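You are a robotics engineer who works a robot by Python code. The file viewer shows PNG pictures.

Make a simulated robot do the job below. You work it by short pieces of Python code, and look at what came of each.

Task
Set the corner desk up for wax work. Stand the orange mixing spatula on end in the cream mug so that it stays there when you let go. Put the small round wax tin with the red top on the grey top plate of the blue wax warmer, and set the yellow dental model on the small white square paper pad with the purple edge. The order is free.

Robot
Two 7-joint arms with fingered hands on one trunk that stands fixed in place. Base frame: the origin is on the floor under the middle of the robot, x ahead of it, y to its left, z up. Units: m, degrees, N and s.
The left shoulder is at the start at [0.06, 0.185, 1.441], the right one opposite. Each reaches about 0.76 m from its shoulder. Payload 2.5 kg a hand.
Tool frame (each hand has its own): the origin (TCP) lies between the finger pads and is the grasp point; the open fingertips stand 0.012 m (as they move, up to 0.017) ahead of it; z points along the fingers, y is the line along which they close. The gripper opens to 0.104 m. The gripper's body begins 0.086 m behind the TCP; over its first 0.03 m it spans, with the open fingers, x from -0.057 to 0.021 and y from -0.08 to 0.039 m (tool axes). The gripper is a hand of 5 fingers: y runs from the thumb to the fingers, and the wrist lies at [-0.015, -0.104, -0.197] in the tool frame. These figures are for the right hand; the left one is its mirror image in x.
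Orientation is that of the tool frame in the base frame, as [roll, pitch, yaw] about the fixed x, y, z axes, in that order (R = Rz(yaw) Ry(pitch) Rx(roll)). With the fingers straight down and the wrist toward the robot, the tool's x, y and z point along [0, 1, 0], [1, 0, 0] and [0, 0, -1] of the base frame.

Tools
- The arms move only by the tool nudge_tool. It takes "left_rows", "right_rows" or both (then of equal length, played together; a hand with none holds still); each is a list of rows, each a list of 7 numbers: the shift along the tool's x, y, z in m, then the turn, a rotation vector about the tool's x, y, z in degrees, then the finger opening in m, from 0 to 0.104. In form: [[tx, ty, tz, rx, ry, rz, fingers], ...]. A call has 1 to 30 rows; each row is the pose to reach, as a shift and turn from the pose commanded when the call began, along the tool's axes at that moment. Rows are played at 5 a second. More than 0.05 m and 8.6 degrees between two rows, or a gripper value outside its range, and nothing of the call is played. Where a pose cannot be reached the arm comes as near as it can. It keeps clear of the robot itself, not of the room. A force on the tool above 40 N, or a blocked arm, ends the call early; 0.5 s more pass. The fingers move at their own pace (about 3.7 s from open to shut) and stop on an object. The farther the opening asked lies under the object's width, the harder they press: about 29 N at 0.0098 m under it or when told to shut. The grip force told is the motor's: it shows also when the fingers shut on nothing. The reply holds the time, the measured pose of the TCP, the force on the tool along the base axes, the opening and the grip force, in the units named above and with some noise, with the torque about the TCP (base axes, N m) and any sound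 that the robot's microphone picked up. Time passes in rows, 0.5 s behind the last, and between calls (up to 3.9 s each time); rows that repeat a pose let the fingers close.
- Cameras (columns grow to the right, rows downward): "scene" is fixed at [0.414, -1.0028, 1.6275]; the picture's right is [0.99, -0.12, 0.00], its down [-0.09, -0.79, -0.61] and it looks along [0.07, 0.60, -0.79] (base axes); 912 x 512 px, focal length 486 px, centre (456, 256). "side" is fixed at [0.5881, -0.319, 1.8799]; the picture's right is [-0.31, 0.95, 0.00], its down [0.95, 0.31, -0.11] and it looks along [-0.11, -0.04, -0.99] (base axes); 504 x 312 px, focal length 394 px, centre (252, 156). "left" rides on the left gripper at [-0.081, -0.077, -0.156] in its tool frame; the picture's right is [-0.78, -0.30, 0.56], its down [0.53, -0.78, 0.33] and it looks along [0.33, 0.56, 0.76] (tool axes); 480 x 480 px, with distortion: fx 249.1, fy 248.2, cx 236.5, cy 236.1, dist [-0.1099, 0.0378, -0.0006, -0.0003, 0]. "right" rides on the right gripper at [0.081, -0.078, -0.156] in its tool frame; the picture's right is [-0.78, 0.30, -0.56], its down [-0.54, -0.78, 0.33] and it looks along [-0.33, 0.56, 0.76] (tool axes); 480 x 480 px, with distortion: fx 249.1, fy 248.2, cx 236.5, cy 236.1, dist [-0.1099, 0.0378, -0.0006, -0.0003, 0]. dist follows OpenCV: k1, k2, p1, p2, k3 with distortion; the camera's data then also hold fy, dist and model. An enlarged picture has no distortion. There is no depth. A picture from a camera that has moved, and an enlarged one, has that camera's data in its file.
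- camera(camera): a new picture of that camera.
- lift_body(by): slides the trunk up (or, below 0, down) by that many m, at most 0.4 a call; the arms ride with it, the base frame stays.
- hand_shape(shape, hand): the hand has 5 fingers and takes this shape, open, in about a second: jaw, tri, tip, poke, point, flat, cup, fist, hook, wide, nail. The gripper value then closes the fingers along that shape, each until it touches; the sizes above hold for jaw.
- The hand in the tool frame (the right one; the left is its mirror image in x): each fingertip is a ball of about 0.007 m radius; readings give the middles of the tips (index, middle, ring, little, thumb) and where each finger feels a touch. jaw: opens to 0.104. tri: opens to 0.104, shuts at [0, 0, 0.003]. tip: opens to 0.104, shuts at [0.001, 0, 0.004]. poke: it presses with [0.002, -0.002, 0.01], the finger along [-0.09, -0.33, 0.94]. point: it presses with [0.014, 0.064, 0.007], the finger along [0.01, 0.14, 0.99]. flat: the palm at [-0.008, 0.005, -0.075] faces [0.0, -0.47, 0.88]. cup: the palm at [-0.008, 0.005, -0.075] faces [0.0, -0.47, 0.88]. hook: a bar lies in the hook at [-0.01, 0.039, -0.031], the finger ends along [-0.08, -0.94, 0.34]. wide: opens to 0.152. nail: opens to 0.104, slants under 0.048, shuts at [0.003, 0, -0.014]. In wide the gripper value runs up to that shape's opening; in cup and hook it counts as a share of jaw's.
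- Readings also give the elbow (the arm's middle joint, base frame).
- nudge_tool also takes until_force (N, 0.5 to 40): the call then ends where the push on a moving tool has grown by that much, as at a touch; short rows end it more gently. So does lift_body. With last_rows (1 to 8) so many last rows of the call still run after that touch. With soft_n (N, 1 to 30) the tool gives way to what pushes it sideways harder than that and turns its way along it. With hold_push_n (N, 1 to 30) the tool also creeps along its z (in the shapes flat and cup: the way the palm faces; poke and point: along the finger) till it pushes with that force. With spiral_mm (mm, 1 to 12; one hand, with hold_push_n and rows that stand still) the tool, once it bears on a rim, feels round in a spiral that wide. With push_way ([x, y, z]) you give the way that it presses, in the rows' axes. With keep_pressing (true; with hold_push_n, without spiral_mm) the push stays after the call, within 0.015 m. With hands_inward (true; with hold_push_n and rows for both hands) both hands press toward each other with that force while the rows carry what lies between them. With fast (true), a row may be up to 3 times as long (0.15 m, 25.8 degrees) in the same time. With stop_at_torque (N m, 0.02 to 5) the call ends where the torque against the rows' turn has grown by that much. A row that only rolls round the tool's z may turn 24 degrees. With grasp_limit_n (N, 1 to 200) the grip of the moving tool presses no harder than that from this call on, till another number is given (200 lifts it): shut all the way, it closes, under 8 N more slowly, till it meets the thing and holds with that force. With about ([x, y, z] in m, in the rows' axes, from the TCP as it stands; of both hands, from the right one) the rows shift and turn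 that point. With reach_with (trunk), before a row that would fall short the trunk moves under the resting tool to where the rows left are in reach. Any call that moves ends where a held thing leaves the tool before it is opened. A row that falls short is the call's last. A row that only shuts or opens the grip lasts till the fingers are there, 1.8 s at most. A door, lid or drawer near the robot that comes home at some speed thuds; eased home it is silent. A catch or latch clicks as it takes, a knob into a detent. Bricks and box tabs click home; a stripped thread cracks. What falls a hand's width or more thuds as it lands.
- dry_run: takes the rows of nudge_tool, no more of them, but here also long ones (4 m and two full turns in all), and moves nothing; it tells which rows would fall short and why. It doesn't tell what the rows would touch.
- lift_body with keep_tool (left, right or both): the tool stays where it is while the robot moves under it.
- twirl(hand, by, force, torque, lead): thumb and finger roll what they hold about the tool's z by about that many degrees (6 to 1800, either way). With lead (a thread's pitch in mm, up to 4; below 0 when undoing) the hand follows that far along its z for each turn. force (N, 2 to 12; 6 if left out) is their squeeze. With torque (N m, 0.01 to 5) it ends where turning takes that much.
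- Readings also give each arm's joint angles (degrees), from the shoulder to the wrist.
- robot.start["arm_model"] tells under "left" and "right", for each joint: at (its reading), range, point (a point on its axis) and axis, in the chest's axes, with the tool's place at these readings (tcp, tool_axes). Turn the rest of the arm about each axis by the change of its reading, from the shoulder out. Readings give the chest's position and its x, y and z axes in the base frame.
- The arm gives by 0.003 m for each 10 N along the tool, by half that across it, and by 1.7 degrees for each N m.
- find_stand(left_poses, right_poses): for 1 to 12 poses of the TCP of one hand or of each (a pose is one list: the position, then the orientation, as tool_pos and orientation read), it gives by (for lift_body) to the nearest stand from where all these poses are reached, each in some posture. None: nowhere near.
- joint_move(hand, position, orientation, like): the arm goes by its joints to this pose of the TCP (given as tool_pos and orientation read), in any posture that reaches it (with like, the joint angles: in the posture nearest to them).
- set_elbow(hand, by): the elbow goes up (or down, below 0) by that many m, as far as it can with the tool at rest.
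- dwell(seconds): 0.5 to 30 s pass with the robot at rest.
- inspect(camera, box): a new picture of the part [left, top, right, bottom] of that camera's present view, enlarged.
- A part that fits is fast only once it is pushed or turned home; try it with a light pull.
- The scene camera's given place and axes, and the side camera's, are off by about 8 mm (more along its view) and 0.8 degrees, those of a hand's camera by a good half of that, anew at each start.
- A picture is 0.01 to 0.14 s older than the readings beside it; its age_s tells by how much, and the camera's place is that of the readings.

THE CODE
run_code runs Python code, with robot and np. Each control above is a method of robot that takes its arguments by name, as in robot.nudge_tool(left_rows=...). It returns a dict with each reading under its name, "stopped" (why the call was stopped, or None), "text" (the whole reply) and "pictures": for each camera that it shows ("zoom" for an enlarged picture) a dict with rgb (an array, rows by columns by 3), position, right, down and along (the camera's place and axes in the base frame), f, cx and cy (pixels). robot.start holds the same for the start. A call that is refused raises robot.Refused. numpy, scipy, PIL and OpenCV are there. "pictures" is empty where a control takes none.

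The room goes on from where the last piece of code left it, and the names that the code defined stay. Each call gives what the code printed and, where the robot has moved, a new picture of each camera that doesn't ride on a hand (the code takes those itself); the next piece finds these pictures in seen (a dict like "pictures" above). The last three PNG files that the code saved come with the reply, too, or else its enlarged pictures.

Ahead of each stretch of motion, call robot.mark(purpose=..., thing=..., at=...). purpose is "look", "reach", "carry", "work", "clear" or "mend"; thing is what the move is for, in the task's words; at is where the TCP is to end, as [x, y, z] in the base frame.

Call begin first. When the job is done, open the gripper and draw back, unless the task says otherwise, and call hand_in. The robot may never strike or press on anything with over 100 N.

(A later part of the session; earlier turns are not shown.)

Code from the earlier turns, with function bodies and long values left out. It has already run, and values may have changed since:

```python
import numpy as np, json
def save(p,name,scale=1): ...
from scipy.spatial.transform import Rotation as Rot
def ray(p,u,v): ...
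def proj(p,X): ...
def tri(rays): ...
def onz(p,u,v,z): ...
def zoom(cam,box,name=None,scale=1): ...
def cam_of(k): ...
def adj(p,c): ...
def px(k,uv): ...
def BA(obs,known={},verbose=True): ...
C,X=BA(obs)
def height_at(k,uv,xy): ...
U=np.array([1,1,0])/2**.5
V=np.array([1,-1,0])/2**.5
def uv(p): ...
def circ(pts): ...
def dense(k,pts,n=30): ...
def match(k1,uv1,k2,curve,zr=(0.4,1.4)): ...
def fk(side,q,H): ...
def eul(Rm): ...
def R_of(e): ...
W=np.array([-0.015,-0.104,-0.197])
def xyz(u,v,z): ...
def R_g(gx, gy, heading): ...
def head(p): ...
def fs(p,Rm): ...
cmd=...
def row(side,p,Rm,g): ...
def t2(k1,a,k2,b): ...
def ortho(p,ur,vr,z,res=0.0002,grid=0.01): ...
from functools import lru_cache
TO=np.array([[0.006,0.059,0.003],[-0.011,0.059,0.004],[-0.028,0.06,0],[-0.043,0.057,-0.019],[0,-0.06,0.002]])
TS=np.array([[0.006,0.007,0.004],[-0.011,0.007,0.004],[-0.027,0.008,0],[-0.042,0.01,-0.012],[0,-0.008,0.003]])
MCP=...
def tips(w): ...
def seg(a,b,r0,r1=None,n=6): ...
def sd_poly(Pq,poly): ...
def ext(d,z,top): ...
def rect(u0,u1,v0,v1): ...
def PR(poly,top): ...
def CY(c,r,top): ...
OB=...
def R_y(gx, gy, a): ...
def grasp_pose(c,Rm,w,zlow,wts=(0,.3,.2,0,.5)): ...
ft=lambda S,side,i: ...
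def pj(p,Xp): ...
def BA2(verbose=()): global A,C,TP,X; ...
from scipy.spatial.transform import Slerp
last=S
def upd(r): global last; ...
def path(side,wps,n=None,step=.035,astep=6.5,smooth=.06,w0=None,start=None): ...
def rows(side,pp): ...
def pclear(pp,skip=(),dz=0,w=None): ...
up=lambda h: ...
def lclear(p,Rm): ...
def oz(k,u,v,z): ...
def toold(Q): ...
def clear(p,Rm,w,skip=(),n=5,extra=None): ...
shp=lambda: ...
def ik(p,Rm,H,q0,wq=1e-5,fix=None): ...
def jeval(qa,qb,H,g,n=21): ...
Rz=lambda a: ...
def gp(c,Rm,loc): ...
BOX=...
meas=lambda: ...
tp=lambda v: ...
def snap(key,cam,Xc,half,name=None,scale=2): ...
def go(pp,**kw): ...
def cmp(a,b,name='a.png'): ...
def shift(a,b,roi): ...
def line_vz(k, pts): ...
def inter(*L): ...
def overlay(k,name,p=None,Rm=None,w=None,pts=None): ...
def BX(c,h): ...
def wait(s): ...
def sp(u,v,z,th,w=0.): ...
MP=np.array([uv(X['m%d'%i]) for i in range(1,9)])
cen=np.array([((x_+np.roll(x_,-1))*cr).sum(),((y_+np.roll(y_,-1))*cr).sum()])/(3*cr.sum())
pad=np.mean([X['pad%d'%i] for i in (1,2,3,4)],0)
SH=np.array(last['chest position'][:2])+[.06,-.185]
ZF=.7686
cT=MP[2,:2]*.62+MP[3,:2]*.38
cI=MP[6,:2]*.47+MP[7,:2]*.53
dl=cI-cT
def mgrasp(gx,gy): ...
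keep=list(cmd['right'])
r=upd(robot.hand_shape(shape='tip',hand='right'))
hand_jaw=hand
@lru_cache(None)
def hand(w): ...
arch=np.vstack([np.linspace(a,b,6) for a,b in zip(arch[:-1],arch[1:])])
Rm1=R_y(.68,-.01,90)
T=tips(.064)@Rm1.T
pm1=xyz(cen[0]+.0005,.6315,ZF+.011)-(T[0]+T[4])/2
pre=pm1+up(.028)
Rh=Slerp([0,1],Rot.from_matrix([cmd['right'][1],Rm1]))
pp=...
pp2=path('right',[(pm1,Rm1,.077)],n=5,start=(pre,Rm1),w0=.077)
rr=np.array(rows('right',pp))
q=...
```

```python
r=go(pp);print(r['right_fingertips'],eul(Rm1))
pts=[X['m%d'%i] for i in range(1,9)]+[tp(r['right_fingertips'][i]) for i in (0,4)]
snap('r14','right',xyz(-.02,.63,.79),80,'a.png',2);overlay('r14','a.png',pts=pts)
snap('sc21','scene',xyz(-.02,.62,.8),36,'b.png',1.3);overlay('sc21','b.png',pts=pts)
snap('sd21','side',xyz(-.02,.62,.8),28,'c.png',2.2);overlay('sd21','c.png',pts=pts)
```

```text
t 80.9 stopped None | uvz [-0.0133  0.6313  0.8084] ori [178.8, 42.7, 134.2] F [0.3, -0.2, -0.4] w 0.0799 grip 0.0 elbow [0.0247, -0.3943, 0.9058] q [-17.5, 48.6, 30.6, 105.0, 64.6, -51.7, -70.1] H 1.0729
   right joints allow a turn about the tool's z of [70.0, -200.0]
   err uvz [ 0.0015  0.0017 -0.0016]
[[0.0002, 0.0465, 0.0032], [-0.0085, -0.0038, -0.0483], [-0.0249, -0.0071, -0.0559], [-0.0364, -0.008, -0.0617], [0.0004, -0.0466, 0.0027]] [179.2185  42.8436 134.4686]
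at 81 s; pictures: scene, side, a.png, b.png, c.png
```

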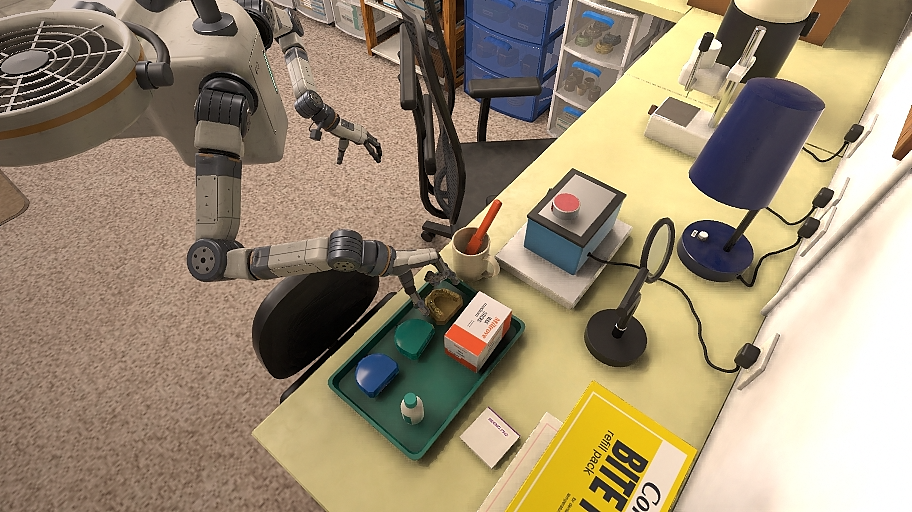

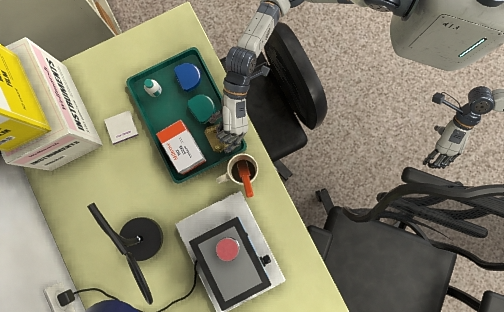

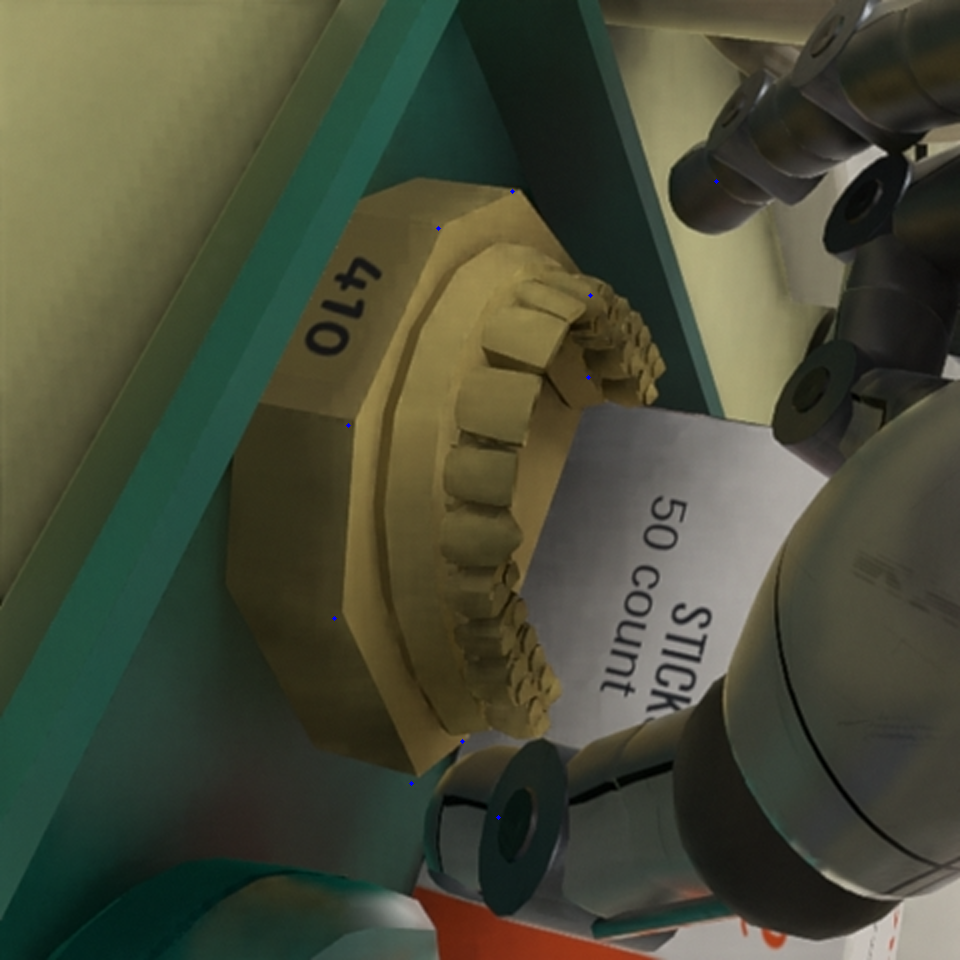

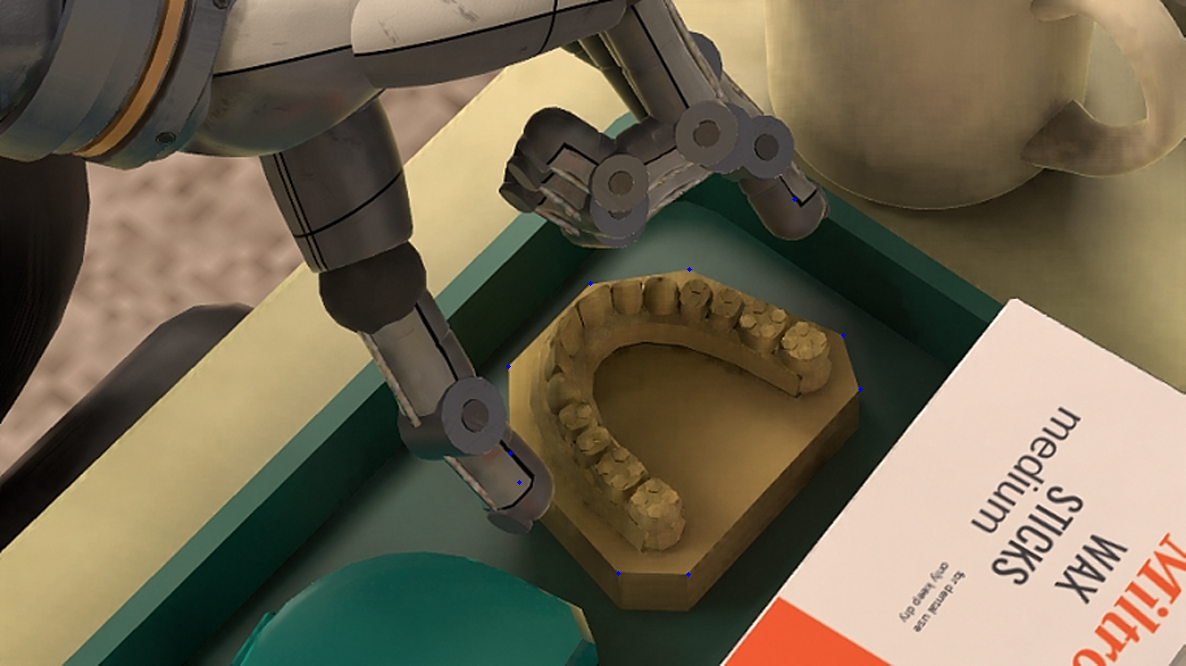

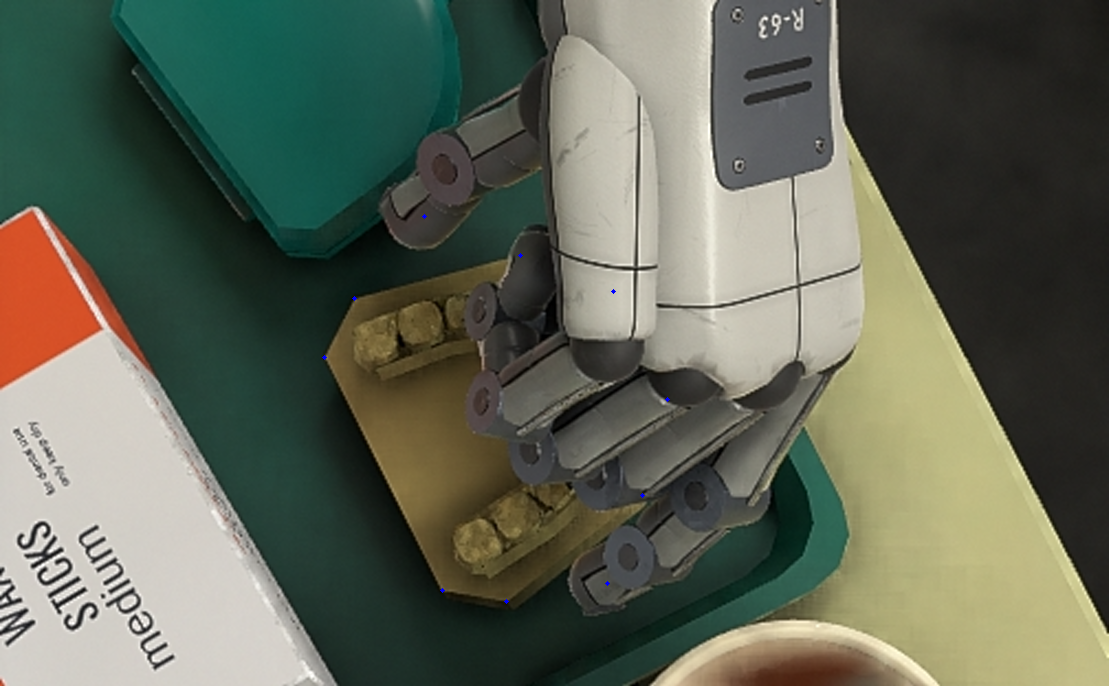

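```python
pc=pm1-V*.001
r=go([(pc+up(h),Rm1,.077) for h in (.02,.011,.005,.002,.0005,-.001)],until_force=2.5)
print([uv(tp(r['right_fingertips'][i])) for i in (0,4)],[None if t is None else uv(tp(t)) for t in r.get('right_touch',[])])
snap('r14','right',xyz(-.02,.63,.79),80,'a.png',1.8)
snap('sc21','scene',xyz(-.02,.62,.8),36,'b.png',1.3);overlay('sc21','b.png',pts=[X['m%d'%i] for i in range(1,9)])
```

```text
t 82.9 stopped None | uvz [-0.0143  0.6295  0.7811] ori [178.7, 42.6, 134.1] F [0.1, 0.5, 0.1] w 0.0799 grip 0.1 elbow [0.0231, -0.385, 0.8951] q [-18.2, 46.2, 28.5, 102.8, 64.3, -48.2, -73.2] H 1.0729
   right joints allow a turn about the tool's z of [70.0, -210.0]
   err uvz [0.0005 0.0008 0.0001]
[array([0.0323, 0.6315, 0.7794]), array([-0.0608,  0.631 ,  0.7781])] []
at 83 s; pictures: scene, side, a.png, b.png
```

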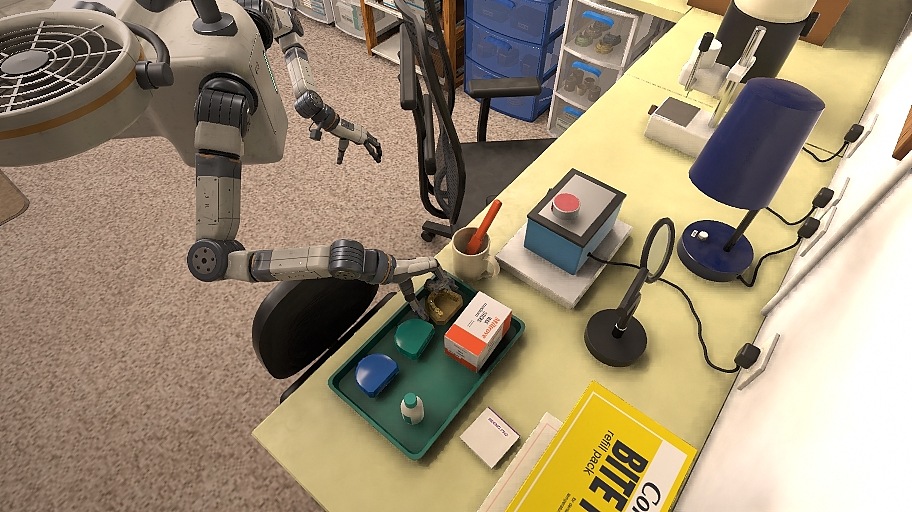

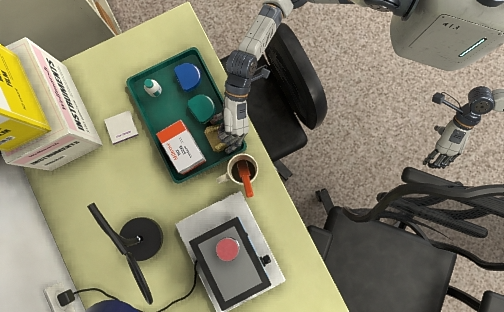

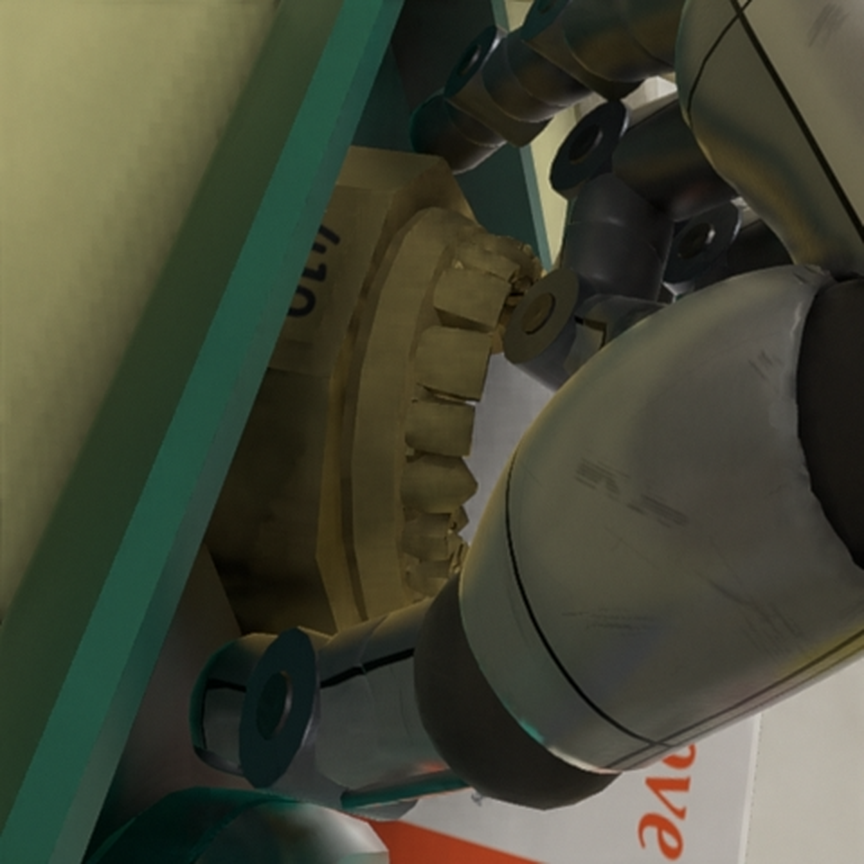

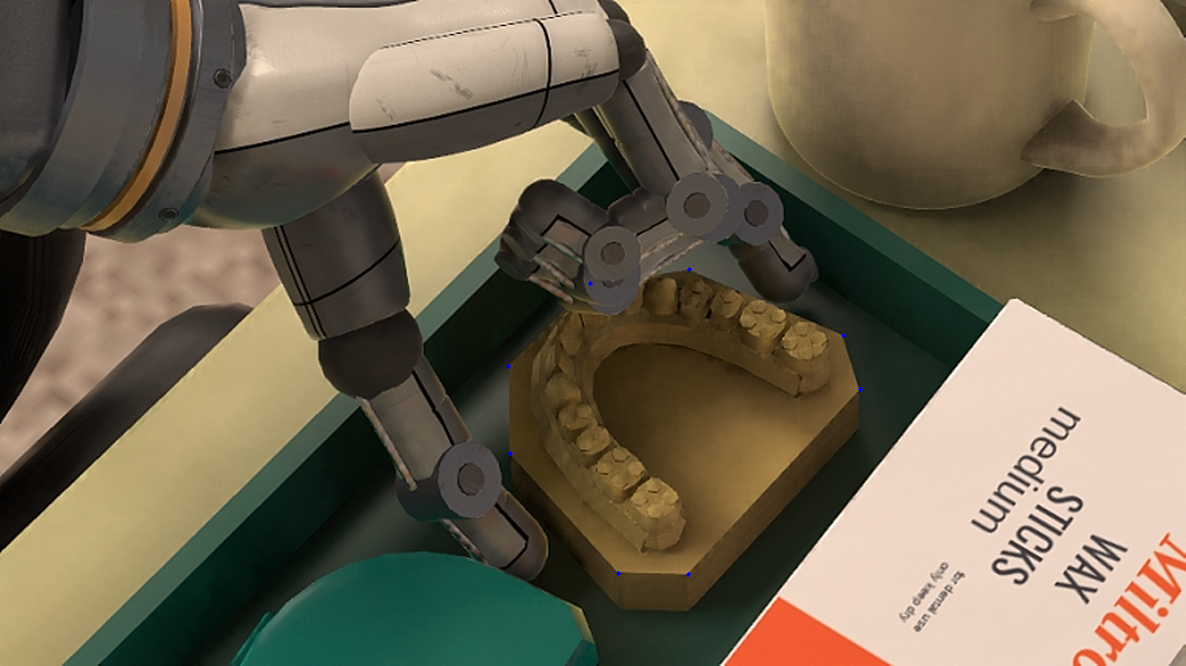

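```python
p0,R0=cmd['right'];R1=Rot.from_rotvec(-V*np.radians(.8)).as_matrix()@R0;assert R1[2,1]<R0[2,1]
p1=p0+V*.002-up(.0003)-U*.0005
r=go([(p0+V*.0005,R0,.073),(p1,R1,.070),(p1,R1,.05),(p1,R1,.05),(p1,R1,.05)],grasp_limit_n=8)
print([uv(tp(r['right_fingertips'][i])) for i in (0,4)],[None if t is None else uv(tp(t)) for t in r.get('right_touch',[])])
pg,Rg=meas();k1=zoom('right',BOX)
snap('sc21','scene',xyz(-.02,.62,.8),36,'b.png',1.3);overlay('sc21','b.png',pts=[X['m%d'%i] for i in range(1,9)])
mod_t=np.array([Rg.T@(X['m%d'%i]-pg) for i in range(1,9)]);g_m=Rg.T@[0,0,-1]
if r['right_gripper_force']>6 and r['right_width']>.055:
    r=go([(p1+up(.002),R1,.05),(p1+up(.006),R1,.05),(p1+up(.010),R1,.05)]);print(r['right_fingertips'])
    snap('sc22','scene',xyz(-.02,.62,.8),36,'c.png',1.3);overlay('sc22','c.png',pts=[tp(m) for m in mod_t])
k2=zoom('right',BOX);cmp(k1,k2)
```

```text
t 85.4 stopped None | uvz [-0.0155  0.6308  0.7806] ori [-179.9, 42.4, 135.1] F [1.3, -0.7, -0.1] w 0.0657 grip 7.6 elbow [0.0206, -0.3877, 0.8986] q [-17.6, 46.9, 27.6, 102.5, 63.2, -48.8, -72.5] H 1.0729
   left_mean force [0.01, -0.32, -0.32]
   right_mean force [-0.01, -0.37, -0.04]
   right_touch [[0.0008, 0.0348, 0.0052], None, None, None, [-0.0006, -0.0335, 0.0037]]
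   right joints allow a turn about the tool's z of [70.0, -210.0]
   err uvz [-0.0002  0.0002 -0.0001]
[array([0.0231, 0.6337, 0.7784]), array([-0.0548,  0.6324,  0.778 ])] [array([0.0193, 0.6337, 0.7762]), None, None, None, array([-0.049 ,  0.6338,  0.7783])]
t 86.4 stopped None | uvz [-0.0138  0.6321  0.7917] ori [-179.9, 42.4, 135.1] F [-0.6, -0.6, -1.1] w 0.0645 grip 7.8 elbow [0.025, -0.3891, 0.8999] q [-17.4, 47.9, 28.4, 103.4, 63.4, -50.1, -71.2] H 1.0728
   right_touch [[-0.0001, 0.0355, 0.0051], None, None, None, [0.0004, -0.034, 0.004]]
   right joints allow a turn about the tool's z of [70.0, -210.0]
   err uvz [0.0015 0.0015 0.001 ]
[[-0.0002, 0.0402, 0.0041], [-0.0079, -0.0021, -0.0582], [-0.025, -0.0037, -0.0656], [-0.0374, -0.0063, -0.0705], [0.0014, -0.039, 0.0036]]
at 86 s; pictures: scene, side, b.png, c.png, a.png
```

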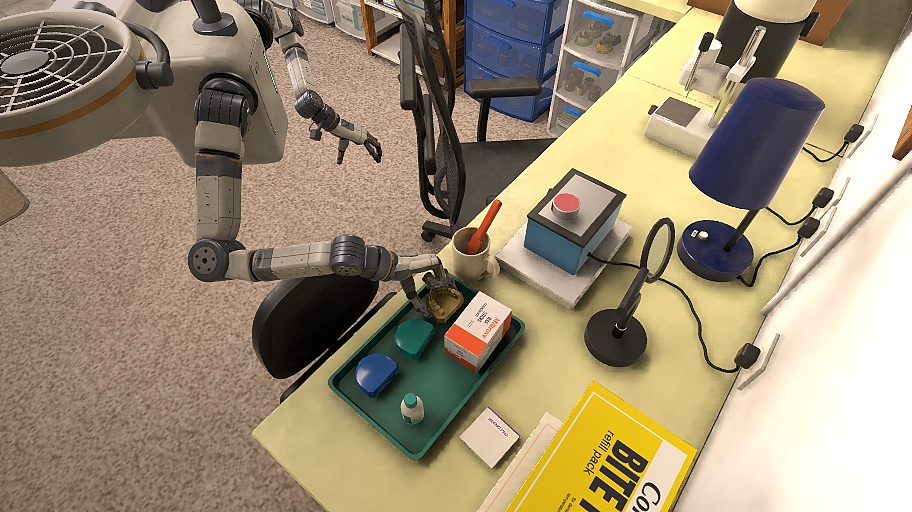

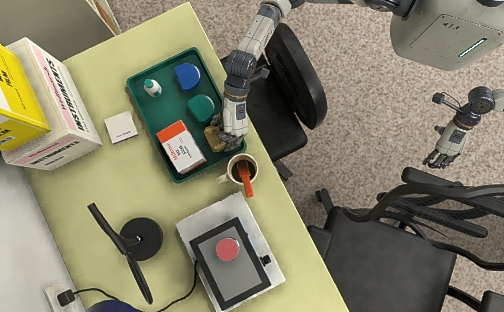

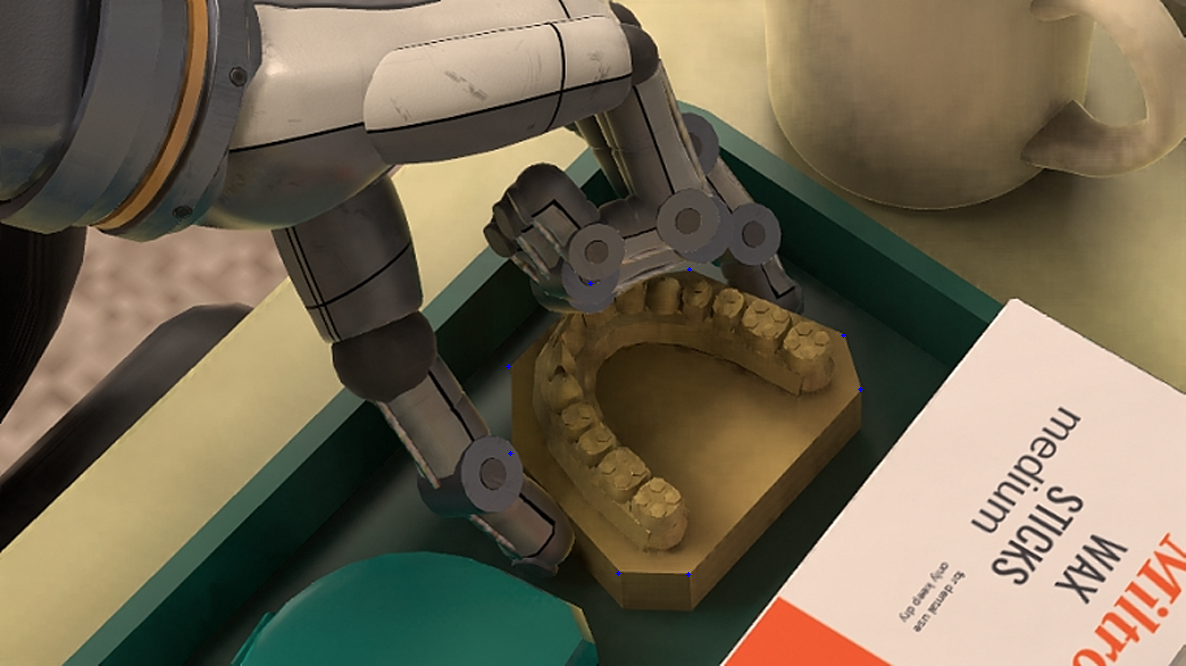

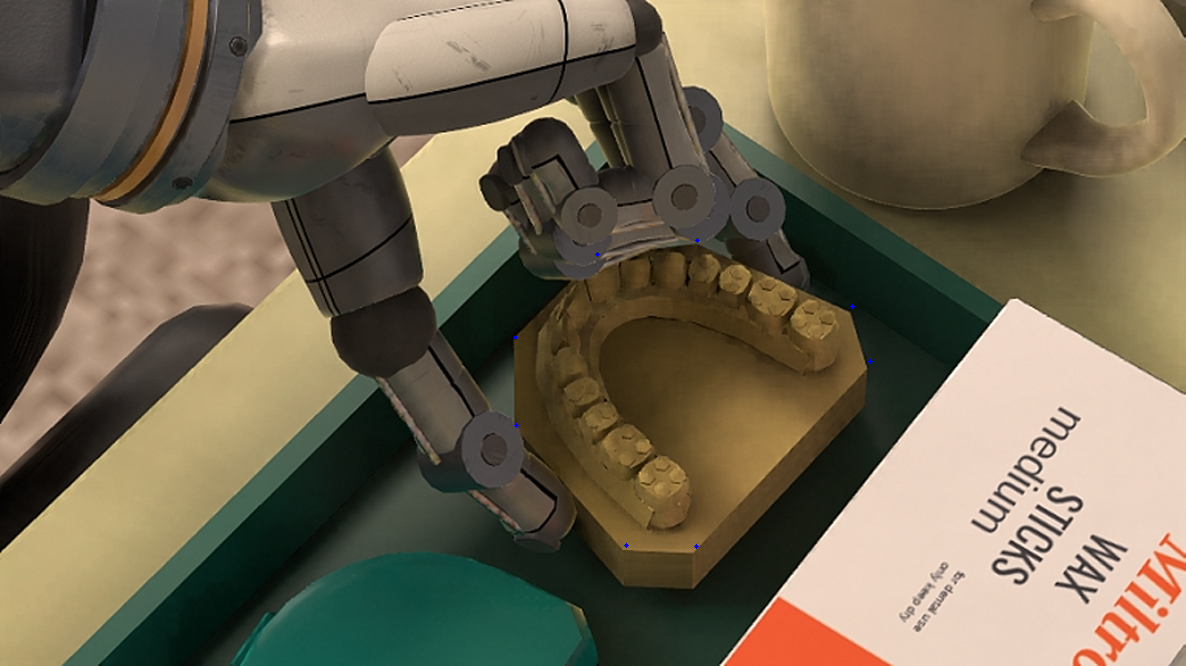

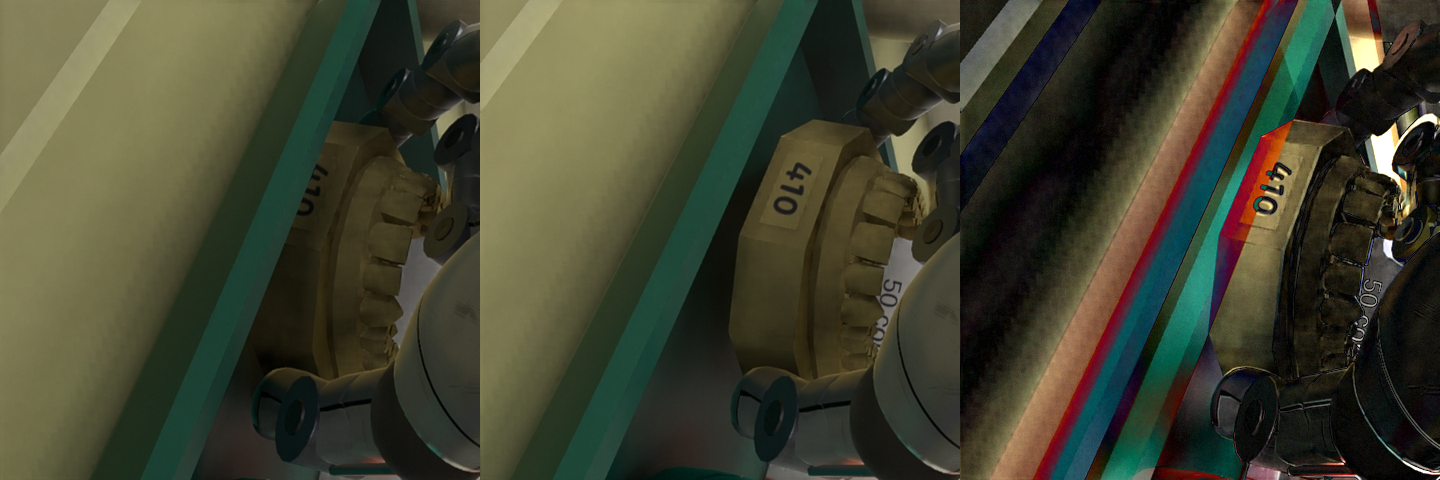

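```python
r=wait(1.0);print(r['right_fingertips'])
k3=zoom('right',BOX);cmp(k2,k3);print(shift(k2,k3,(290,150,400,330)))
ctr_t=Rg.T@(xyz(cen[0],cen[1]-.001,ZF)-pg)+g_m*.0008
mload=np.c_[mod_t+g_m*.0164,np.zeros(8)];mload=np.vstack([mload,(mload+np.roll(mload,1,0))/2])
print(g_m,ctr_t)
for gx,gy,dh in [(g_m[0],g_m[1],6),(.72,-.02,6),(.75,-.02,6),(.75,-.04,6),(.77,-.03,6),(.79,-.03,6),(.79,-.03,3)]:
    Rm=R_g(gx,gy,head(pad)+dh);p=pad-Rm@ctr_t;w=p+Rm@W
    print(gx,gy,dh,round(np.linalg.norm(w[:2]-SH),4),round(w[2],3),'tilt',round(np.degrees(np.arccos(-(Rm@g_m)[2])),1),clear(p,Rm,.08,skip=('desk',),n=6))
```

```text
t 87.4 stopped None | uvz [-0.0138  0.6321  0.7916] ori [-179.9, 42.4, 135.1] F [-0.1, 1.0, -1.7] w 0.0645 grip 7.6 elbow [0.025, -0.3891, 0.8999] q [-17.4, 47.9, 28.4, 103.4, 63.4, -50.1, -71.2] H 1.0729
   left_mean force [-0.29, 0.02, -0.07]
   right_mean force [-0.11, 0.08, -1.06]
   right_touch [[0.0001, 0.0345, 0.0049], None, None, None, [0.0004, -0.0338, 0.0039]]
[[-0.0002, 0.0402, 0.0041], [-0.0079, -0.0021, -0.0582], [-0.025, -0.0037, -0.0656], [-0.0374, -0.0063, -0.0705], [0.0014, -0.039, 0.0036]]
(0.0, 0.0, 0.99)
[0.6743 0.0013 0.7385] [ 0.0045 -0.0003  0.0133]
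0.6743023875837233 0.0012888470529434648 6 0.5395 0.942 tilt 0.0 [(2.3, 'pad', 't2'), (15.8, 'rim', 't1'), (16.4, 'box', 'cam'), (26.4, 'trayfloor', 't2'), (36.4, 'teal', 'cam'), (37.3, 'instr', 'i2')]
0.72 -0.02 6 0.5292 0.931 tilt 3.9 [(1.1, 'pad', 't2'), (13.1, 'rim', 't1'), (19.6, 'box', 'cam'), (22.7, 'teal', 'cam'), (24.3, 'trayfloor', 't2'), (35.6, 'cap', 'cuff')]
0.75 -0.02 6 0.5238 0.925 tilt 6.3 [(0.8, 'pad', 't2'), (12.0, 'rim', 't1'), (14.5, 'teal', 'cam'), (23.1, 'box', 'palm'), (23.6, 'trayfloor', 't1'), (32.6, 'cap', 'cuff')]
0.75 -0.04 6 0.5219 0.923 tilt 6.7 [(-0.1, 'pad', 't2'), (10.9, 'rim', 't1'), (12.6, 'teal', 'cam'), (22.3, 'trayfloor', 't1'), (23.1, 'box', 'cam'), (31.4, 'cap', 'cuff')]
0.77 -0.03 6 0.5192 0.919 tilt 8.2 [(0.2, 'pad', 't2'), (7.8, 'teal', 'cam'), (10.6, 'rim', 't1'), (20.9, 'box', 'palm'), (22.3, 'trayfloor', 't1'), (30.2, 'cap', 'cuff')]
0.79 -0.03 6 0.5155 0.915 tilt 10.0 [(0.0, 'pad', 't2'), (1.8, 'teal', 'cam'), (9.5, 'rim', 't1'), (19.0, 'box', 'palm'), (21.7, 'trayfloor', 't1'), (28.4, 'cap', 'cuff')]
0.79 -0.03 3 0.5147 0.915 tilt 10.0 [(0.0, 'pad', 't2'), (1.9, 'teal', 'cam'), (9.0, 'rim', 't1'), (17.0, 'box', 'palm'), (20.9, 'trayfloor', 't1'), (34.1, 'cap', 'cuff')]
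at 87 s; pictures: scene, side, a.png
```

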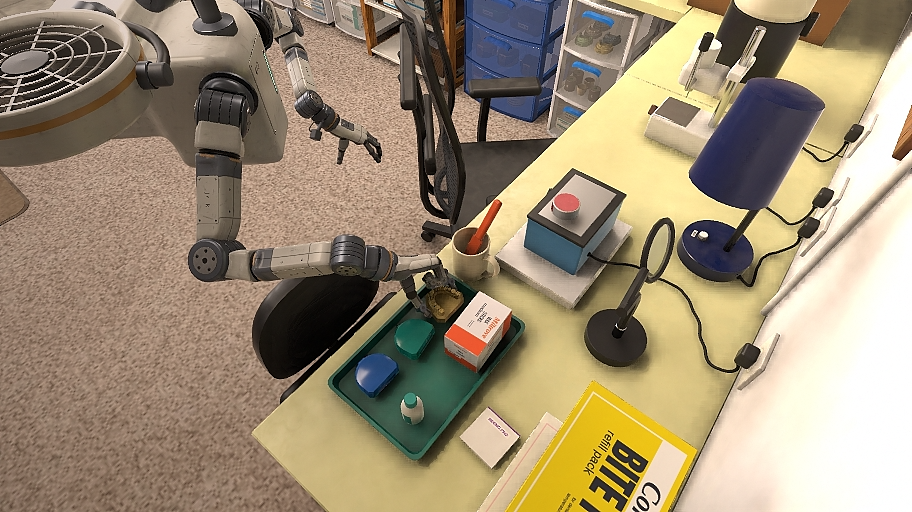

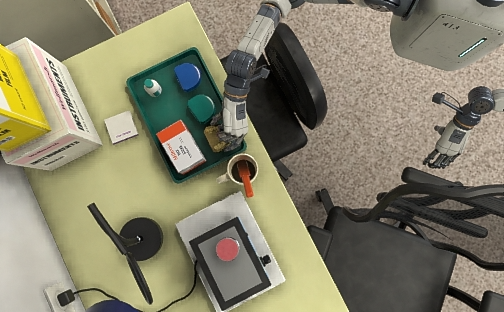

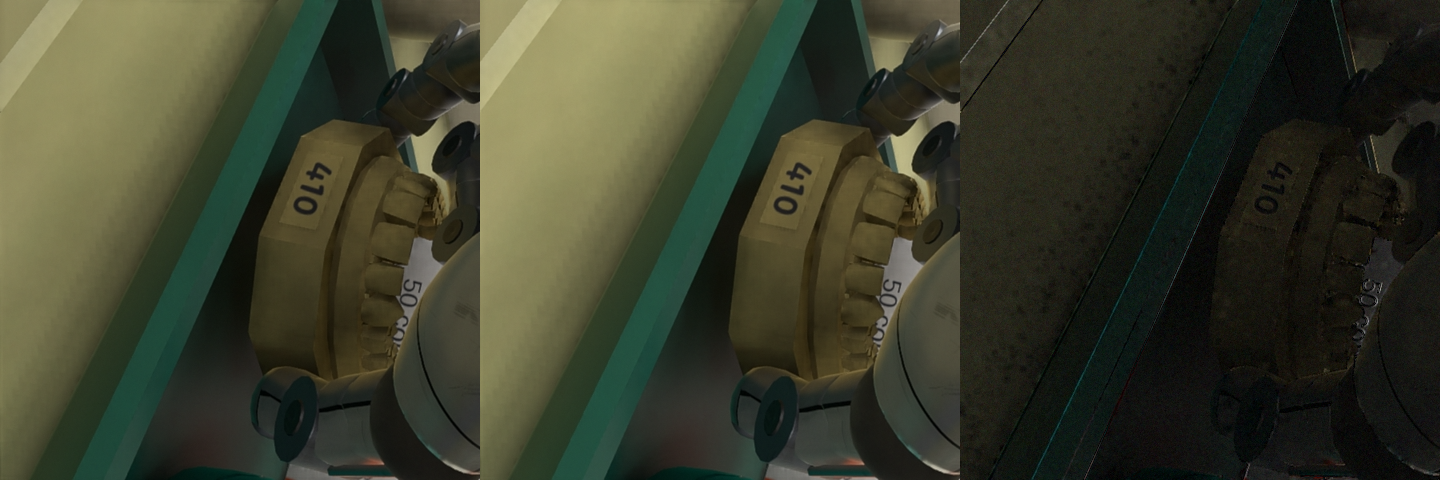

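```python
dd=np.r_[(pad[:2]-SH)/np.linalg.norm(pad[:2]-SH),0]
Rq=R_g(.725,-.025,head(pad)+5.5);pq=pad-dd*.002-Rq@ctr_t;pq[2]+=pad[2]-(pq+mload[:,:3]@Rq.T)[:,2].min()
DH2=.12;hov=pq+up(.018+DH2)-dd*.002
print(uv(pq),np.linalg.norm(pq+Rq@W-shp()+up(DH2)),np.linalg.norm(hov+Rq@W-shp()))
p0,R0=cmd['right'];Rh=Slerp([0,1],Rot.from_matrix([R0,Rq]))
pp=path('right',[(xyz(-.024,.628,.86),R0,.05),(xyz(-.07,.68,.90),Rh(.35).as_matrix(),.05),(hov,Rq,.05)],n=24,w0=.05,smooth=.06)
print(pclear(pp,skip=('model','arch','trayfloor','desk'),w=.065))
print(sorted(clear(p,Rm,.065,('model','arch','trayfloor','desk'),1,mload)[0]+(i,) for i,(p,Rm,_) in enumerate(pp))[:12])
print([clear(hov-up(h),Rq,.065,('model','arch','trayfloor','desk'),3,mload) for h in (.06,.12)])
dr=robot.dry_run(right_rows=rows('right',pp+[(pq+up(DH2-.004),Rq,.05)]))['text'];print(dr)
if dr.startswith('every'):
    robot.mark(purpose='carry',thing='yellow dental model',at=[float(a) for a in pq])
    r=go(pp)
    k4=zoom('right',BOX);cmp(k3,k4);print(shift(k3,k4,(290,150,400,330)))
```

```text
[-0.1634  0.8643  0.7887] 0.5260733857999937 0.523687328782808
[(6.7, 'teal', 't2', 0), (14.0, 'rim', 'i2', 0), (22.0, 'mug', 'i1', 0), (30.3, 'spat', 'i1', 0), (45.2, 'instr', 'i2', 23), (48.7, 'box', 'i2', 8)]
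[(6.7, 'teal', 't2', 0), (7.4, 'teal', 't2', 1), (9.5, 'teal', 'load', 2), (16.5, 'teal', 'load', 3), (27.9, 'mug', 'i1', 4), (28.9, 'box', 'load', 6), (29.4, 'box', 'load', 7), (30.0, 'instr', 'load', 23), (31.4, 'instr', 'load', 22), (31.9, 'mug', 'i1', 5), (35.7, 'instr', 'load', 21), (35.9, 'box', 'load', 8)]
[[(30.1, 'instr', 'load'), (57.9, 'yellow', 'load'), (68.4, 'box', 'cam')], [(17.0, 'pad', 'load'), (26.0, 'box', 'cam'), (27.6, 'rim', 't2')]]
every row is in reach
right fingertips at the last pose, as now bent (base frame): [[0.537, -0.726, 0.902], [0.49, -0.691, 0.95], [0.488, -0.697, 0.967], [0.486, -0.702, 0.979], [0.458, -0.731, 0.9]]
t 92.7 stopped None | uvz [-0.1616  0.8621  0.9262] ori [178.1, 46.3, 93.7] F [0.0, 0.3, -0.7] w 0.0646 grip 7.7 elbow [0.2039, -0.4116, 1.0348] q [68.0, 58.2, -14.6, 27.2, 42.1, -44.6, -69.0] H 1.0729
   right_touch [[-0.0006, 0.0353, 0.0048], None, None, None, [-0.0002, -0.0345, 0.0046]]
   right joints allow a turn about the tool's z of [90.0, 0.0]
   err uvz [ 0.0016 -0.0002 -0.0005]
(0.0, 0.25, 0.8)
at 93 s; pictures: scene, side, a.png
```

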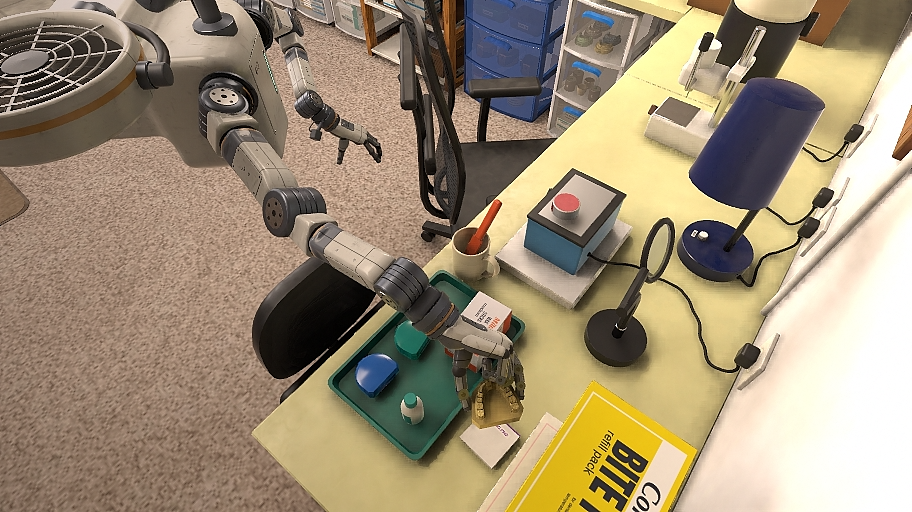

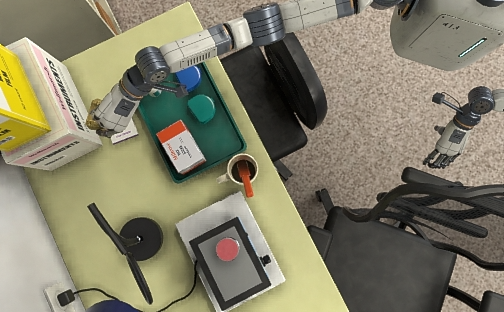

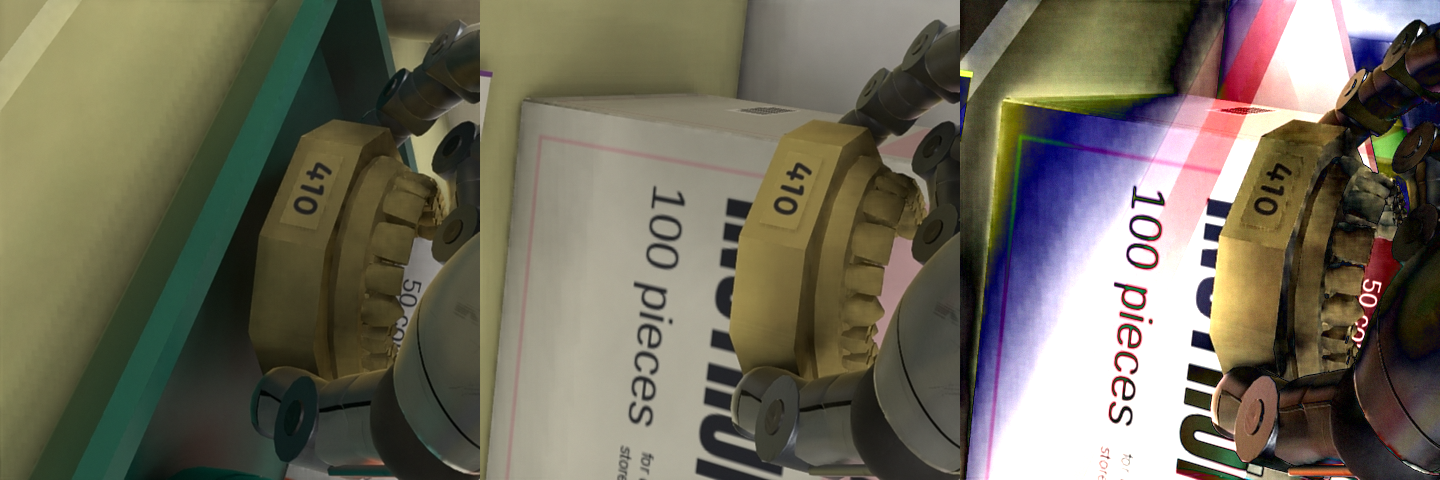

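```python
keep=list(cmd['right'])
r=upd(robot.lift_body(by=-DH2));print(r['left_wrist_force'],uv(meas()[0]-keep[0]+up(DH2)))
pts=[tp(m) for m in mod_t]+[X['pad%d'%i] for i in (1,2,3,4)]
snap('sc23','scene',pad+up(.02)-V*.03,48,'b.png',1.3);overlay('sc23','b.png',pts=pts)
snap('sd23','side',pad+up(.02)-V*.07,45,'c.png',2.2);overlay('sd23','c.png',pts=pts)
snap('r15','right',pad+up(.015),85,'a.png',1.8);overlay('r15','a.png',pts=pts)
```

```text
t 94.7 stopped None | uvz [-0.1616  0.8632  0.8074] ori [178.1, 46.3, 93.7] F [-0.5, -0.1, -1.7] w 0.0646 grip 8.1 elbow [0.2037, -0.413, 0.92] q [68.1, 58.3, -14.7, 27.2, 42.2, -44.6, -68.9] H 0.954
   right_touch [[-0.0003, 0.0348, 0.0045], None, None, None, [0.0011, -0.0337, 0.0039]]
[0.7, -0.2, -0.7] [0.0016 0.001  0.0007]
at 95 s; pictures: scene, side, b.png, c.png, a.png
```

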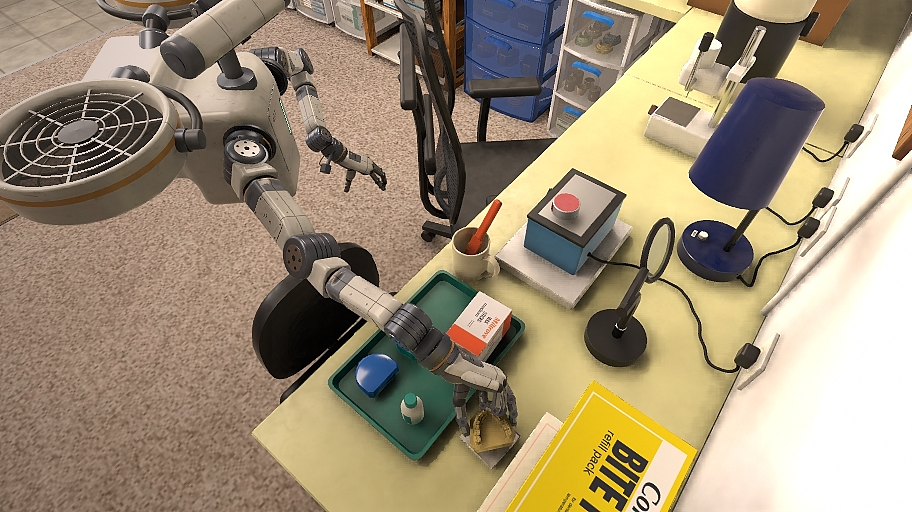

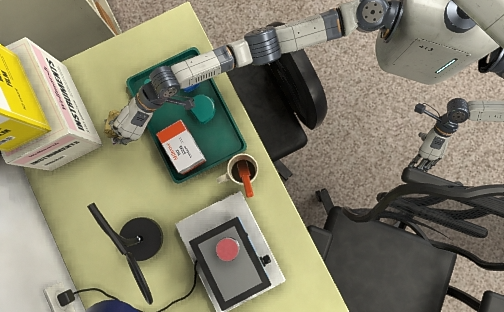

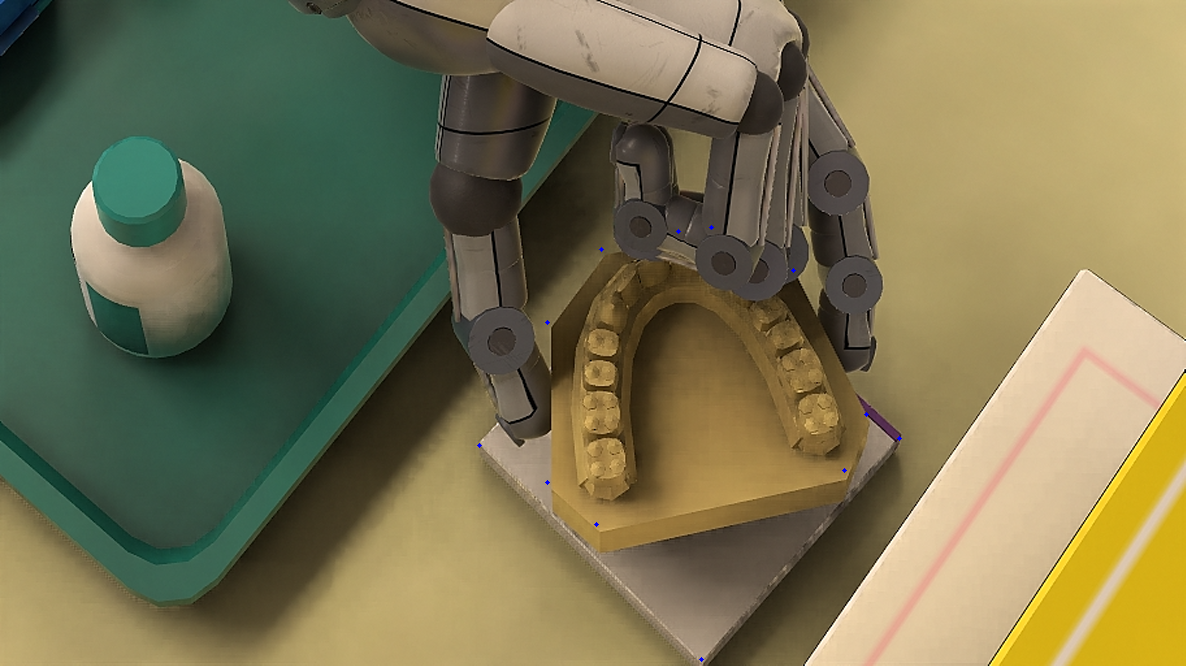

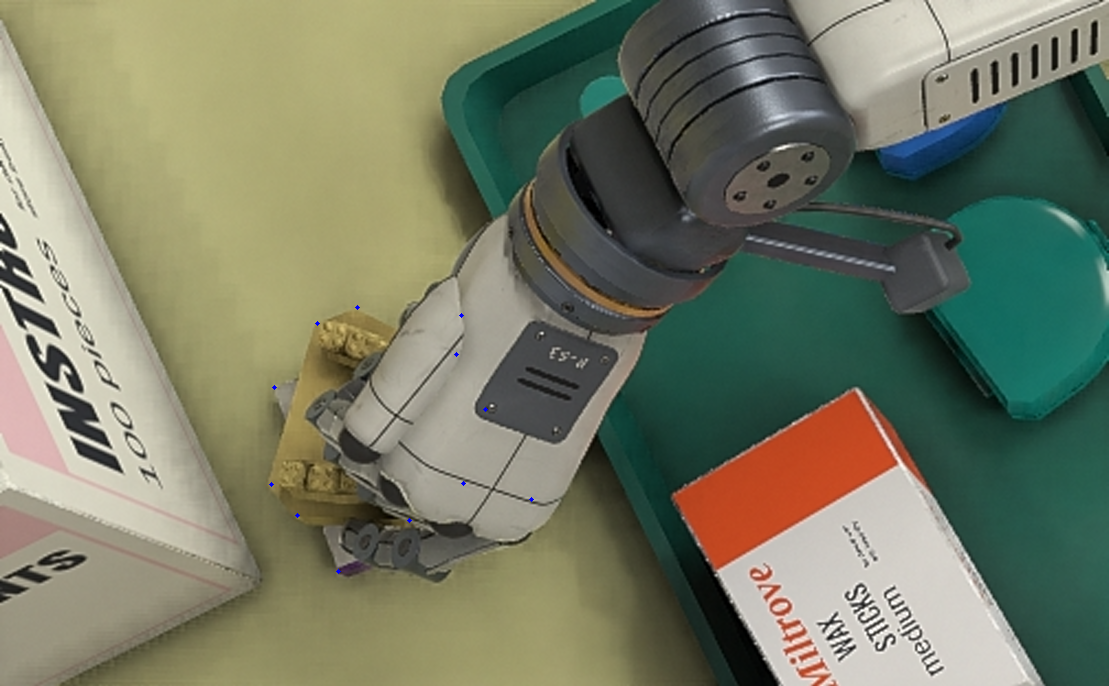

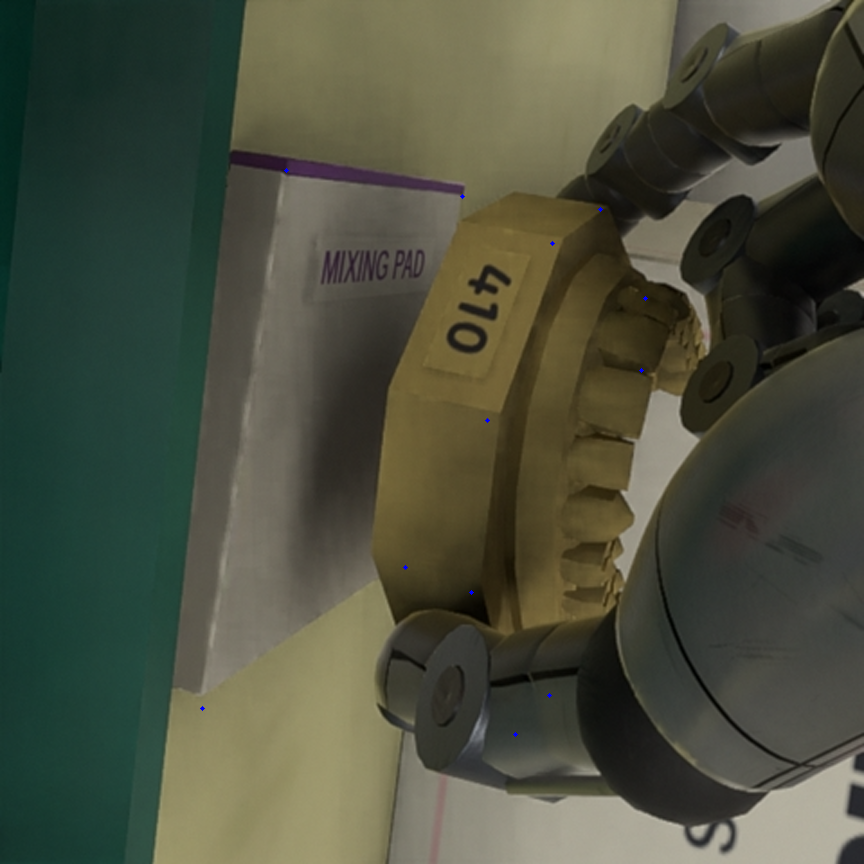

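```python
pc=pq-U*.001;Rq=cmd['right'][1]
r=go([(pc+up(h),Rq,.05) for h in (.012,.006,.002,0,-.0012,-.0024,-.0036,-.0048)],until_force=2.5)
pts=[tp(m) for m in mod_t]+[X['pad%d'%i] for i in (1,2,3,4)]
snap('sc23','scene',pad+up(.02)-V*.03,40,'b.png',1.3);overlay('sc23','b.png',pts=pts)
snap('r15','right',pad+up(.015),85,'a.png',1.8);overlay('r15','a.png',pts=pts)
```

```text
t 96.8 stopped stopped in row 8 (right hand): the force on the tool changed by as much as was asked; the commanded pose now lies on the row's line, as far along as the tool got | uvz [-0.1657  0.864   0.7853] ori [178.1, 46.3, 93.7] F [0.2, 0.3, -0.8] w 0.0645 grip 7.6 elbow [0.2074, -0.411, 0.911] q [66.6, 57.4, -13.6, 24.1, 43.8, -41.3, -71.6] H 0.954
   right_touch [[0.0004, 0.035, 0.0049], None, None, None, [-0.0013, -0.0337, 0.0041]]
   right joints allow a turn about the tool's z of [90.0, 0.0]
   stopped in row 8 (right hand) the force on the tool changed by as much as was asked; the commanded pose now lies on the row's line, as far along as the tool got
at 97 s; pictures: scene, side, b.png, a.png
```

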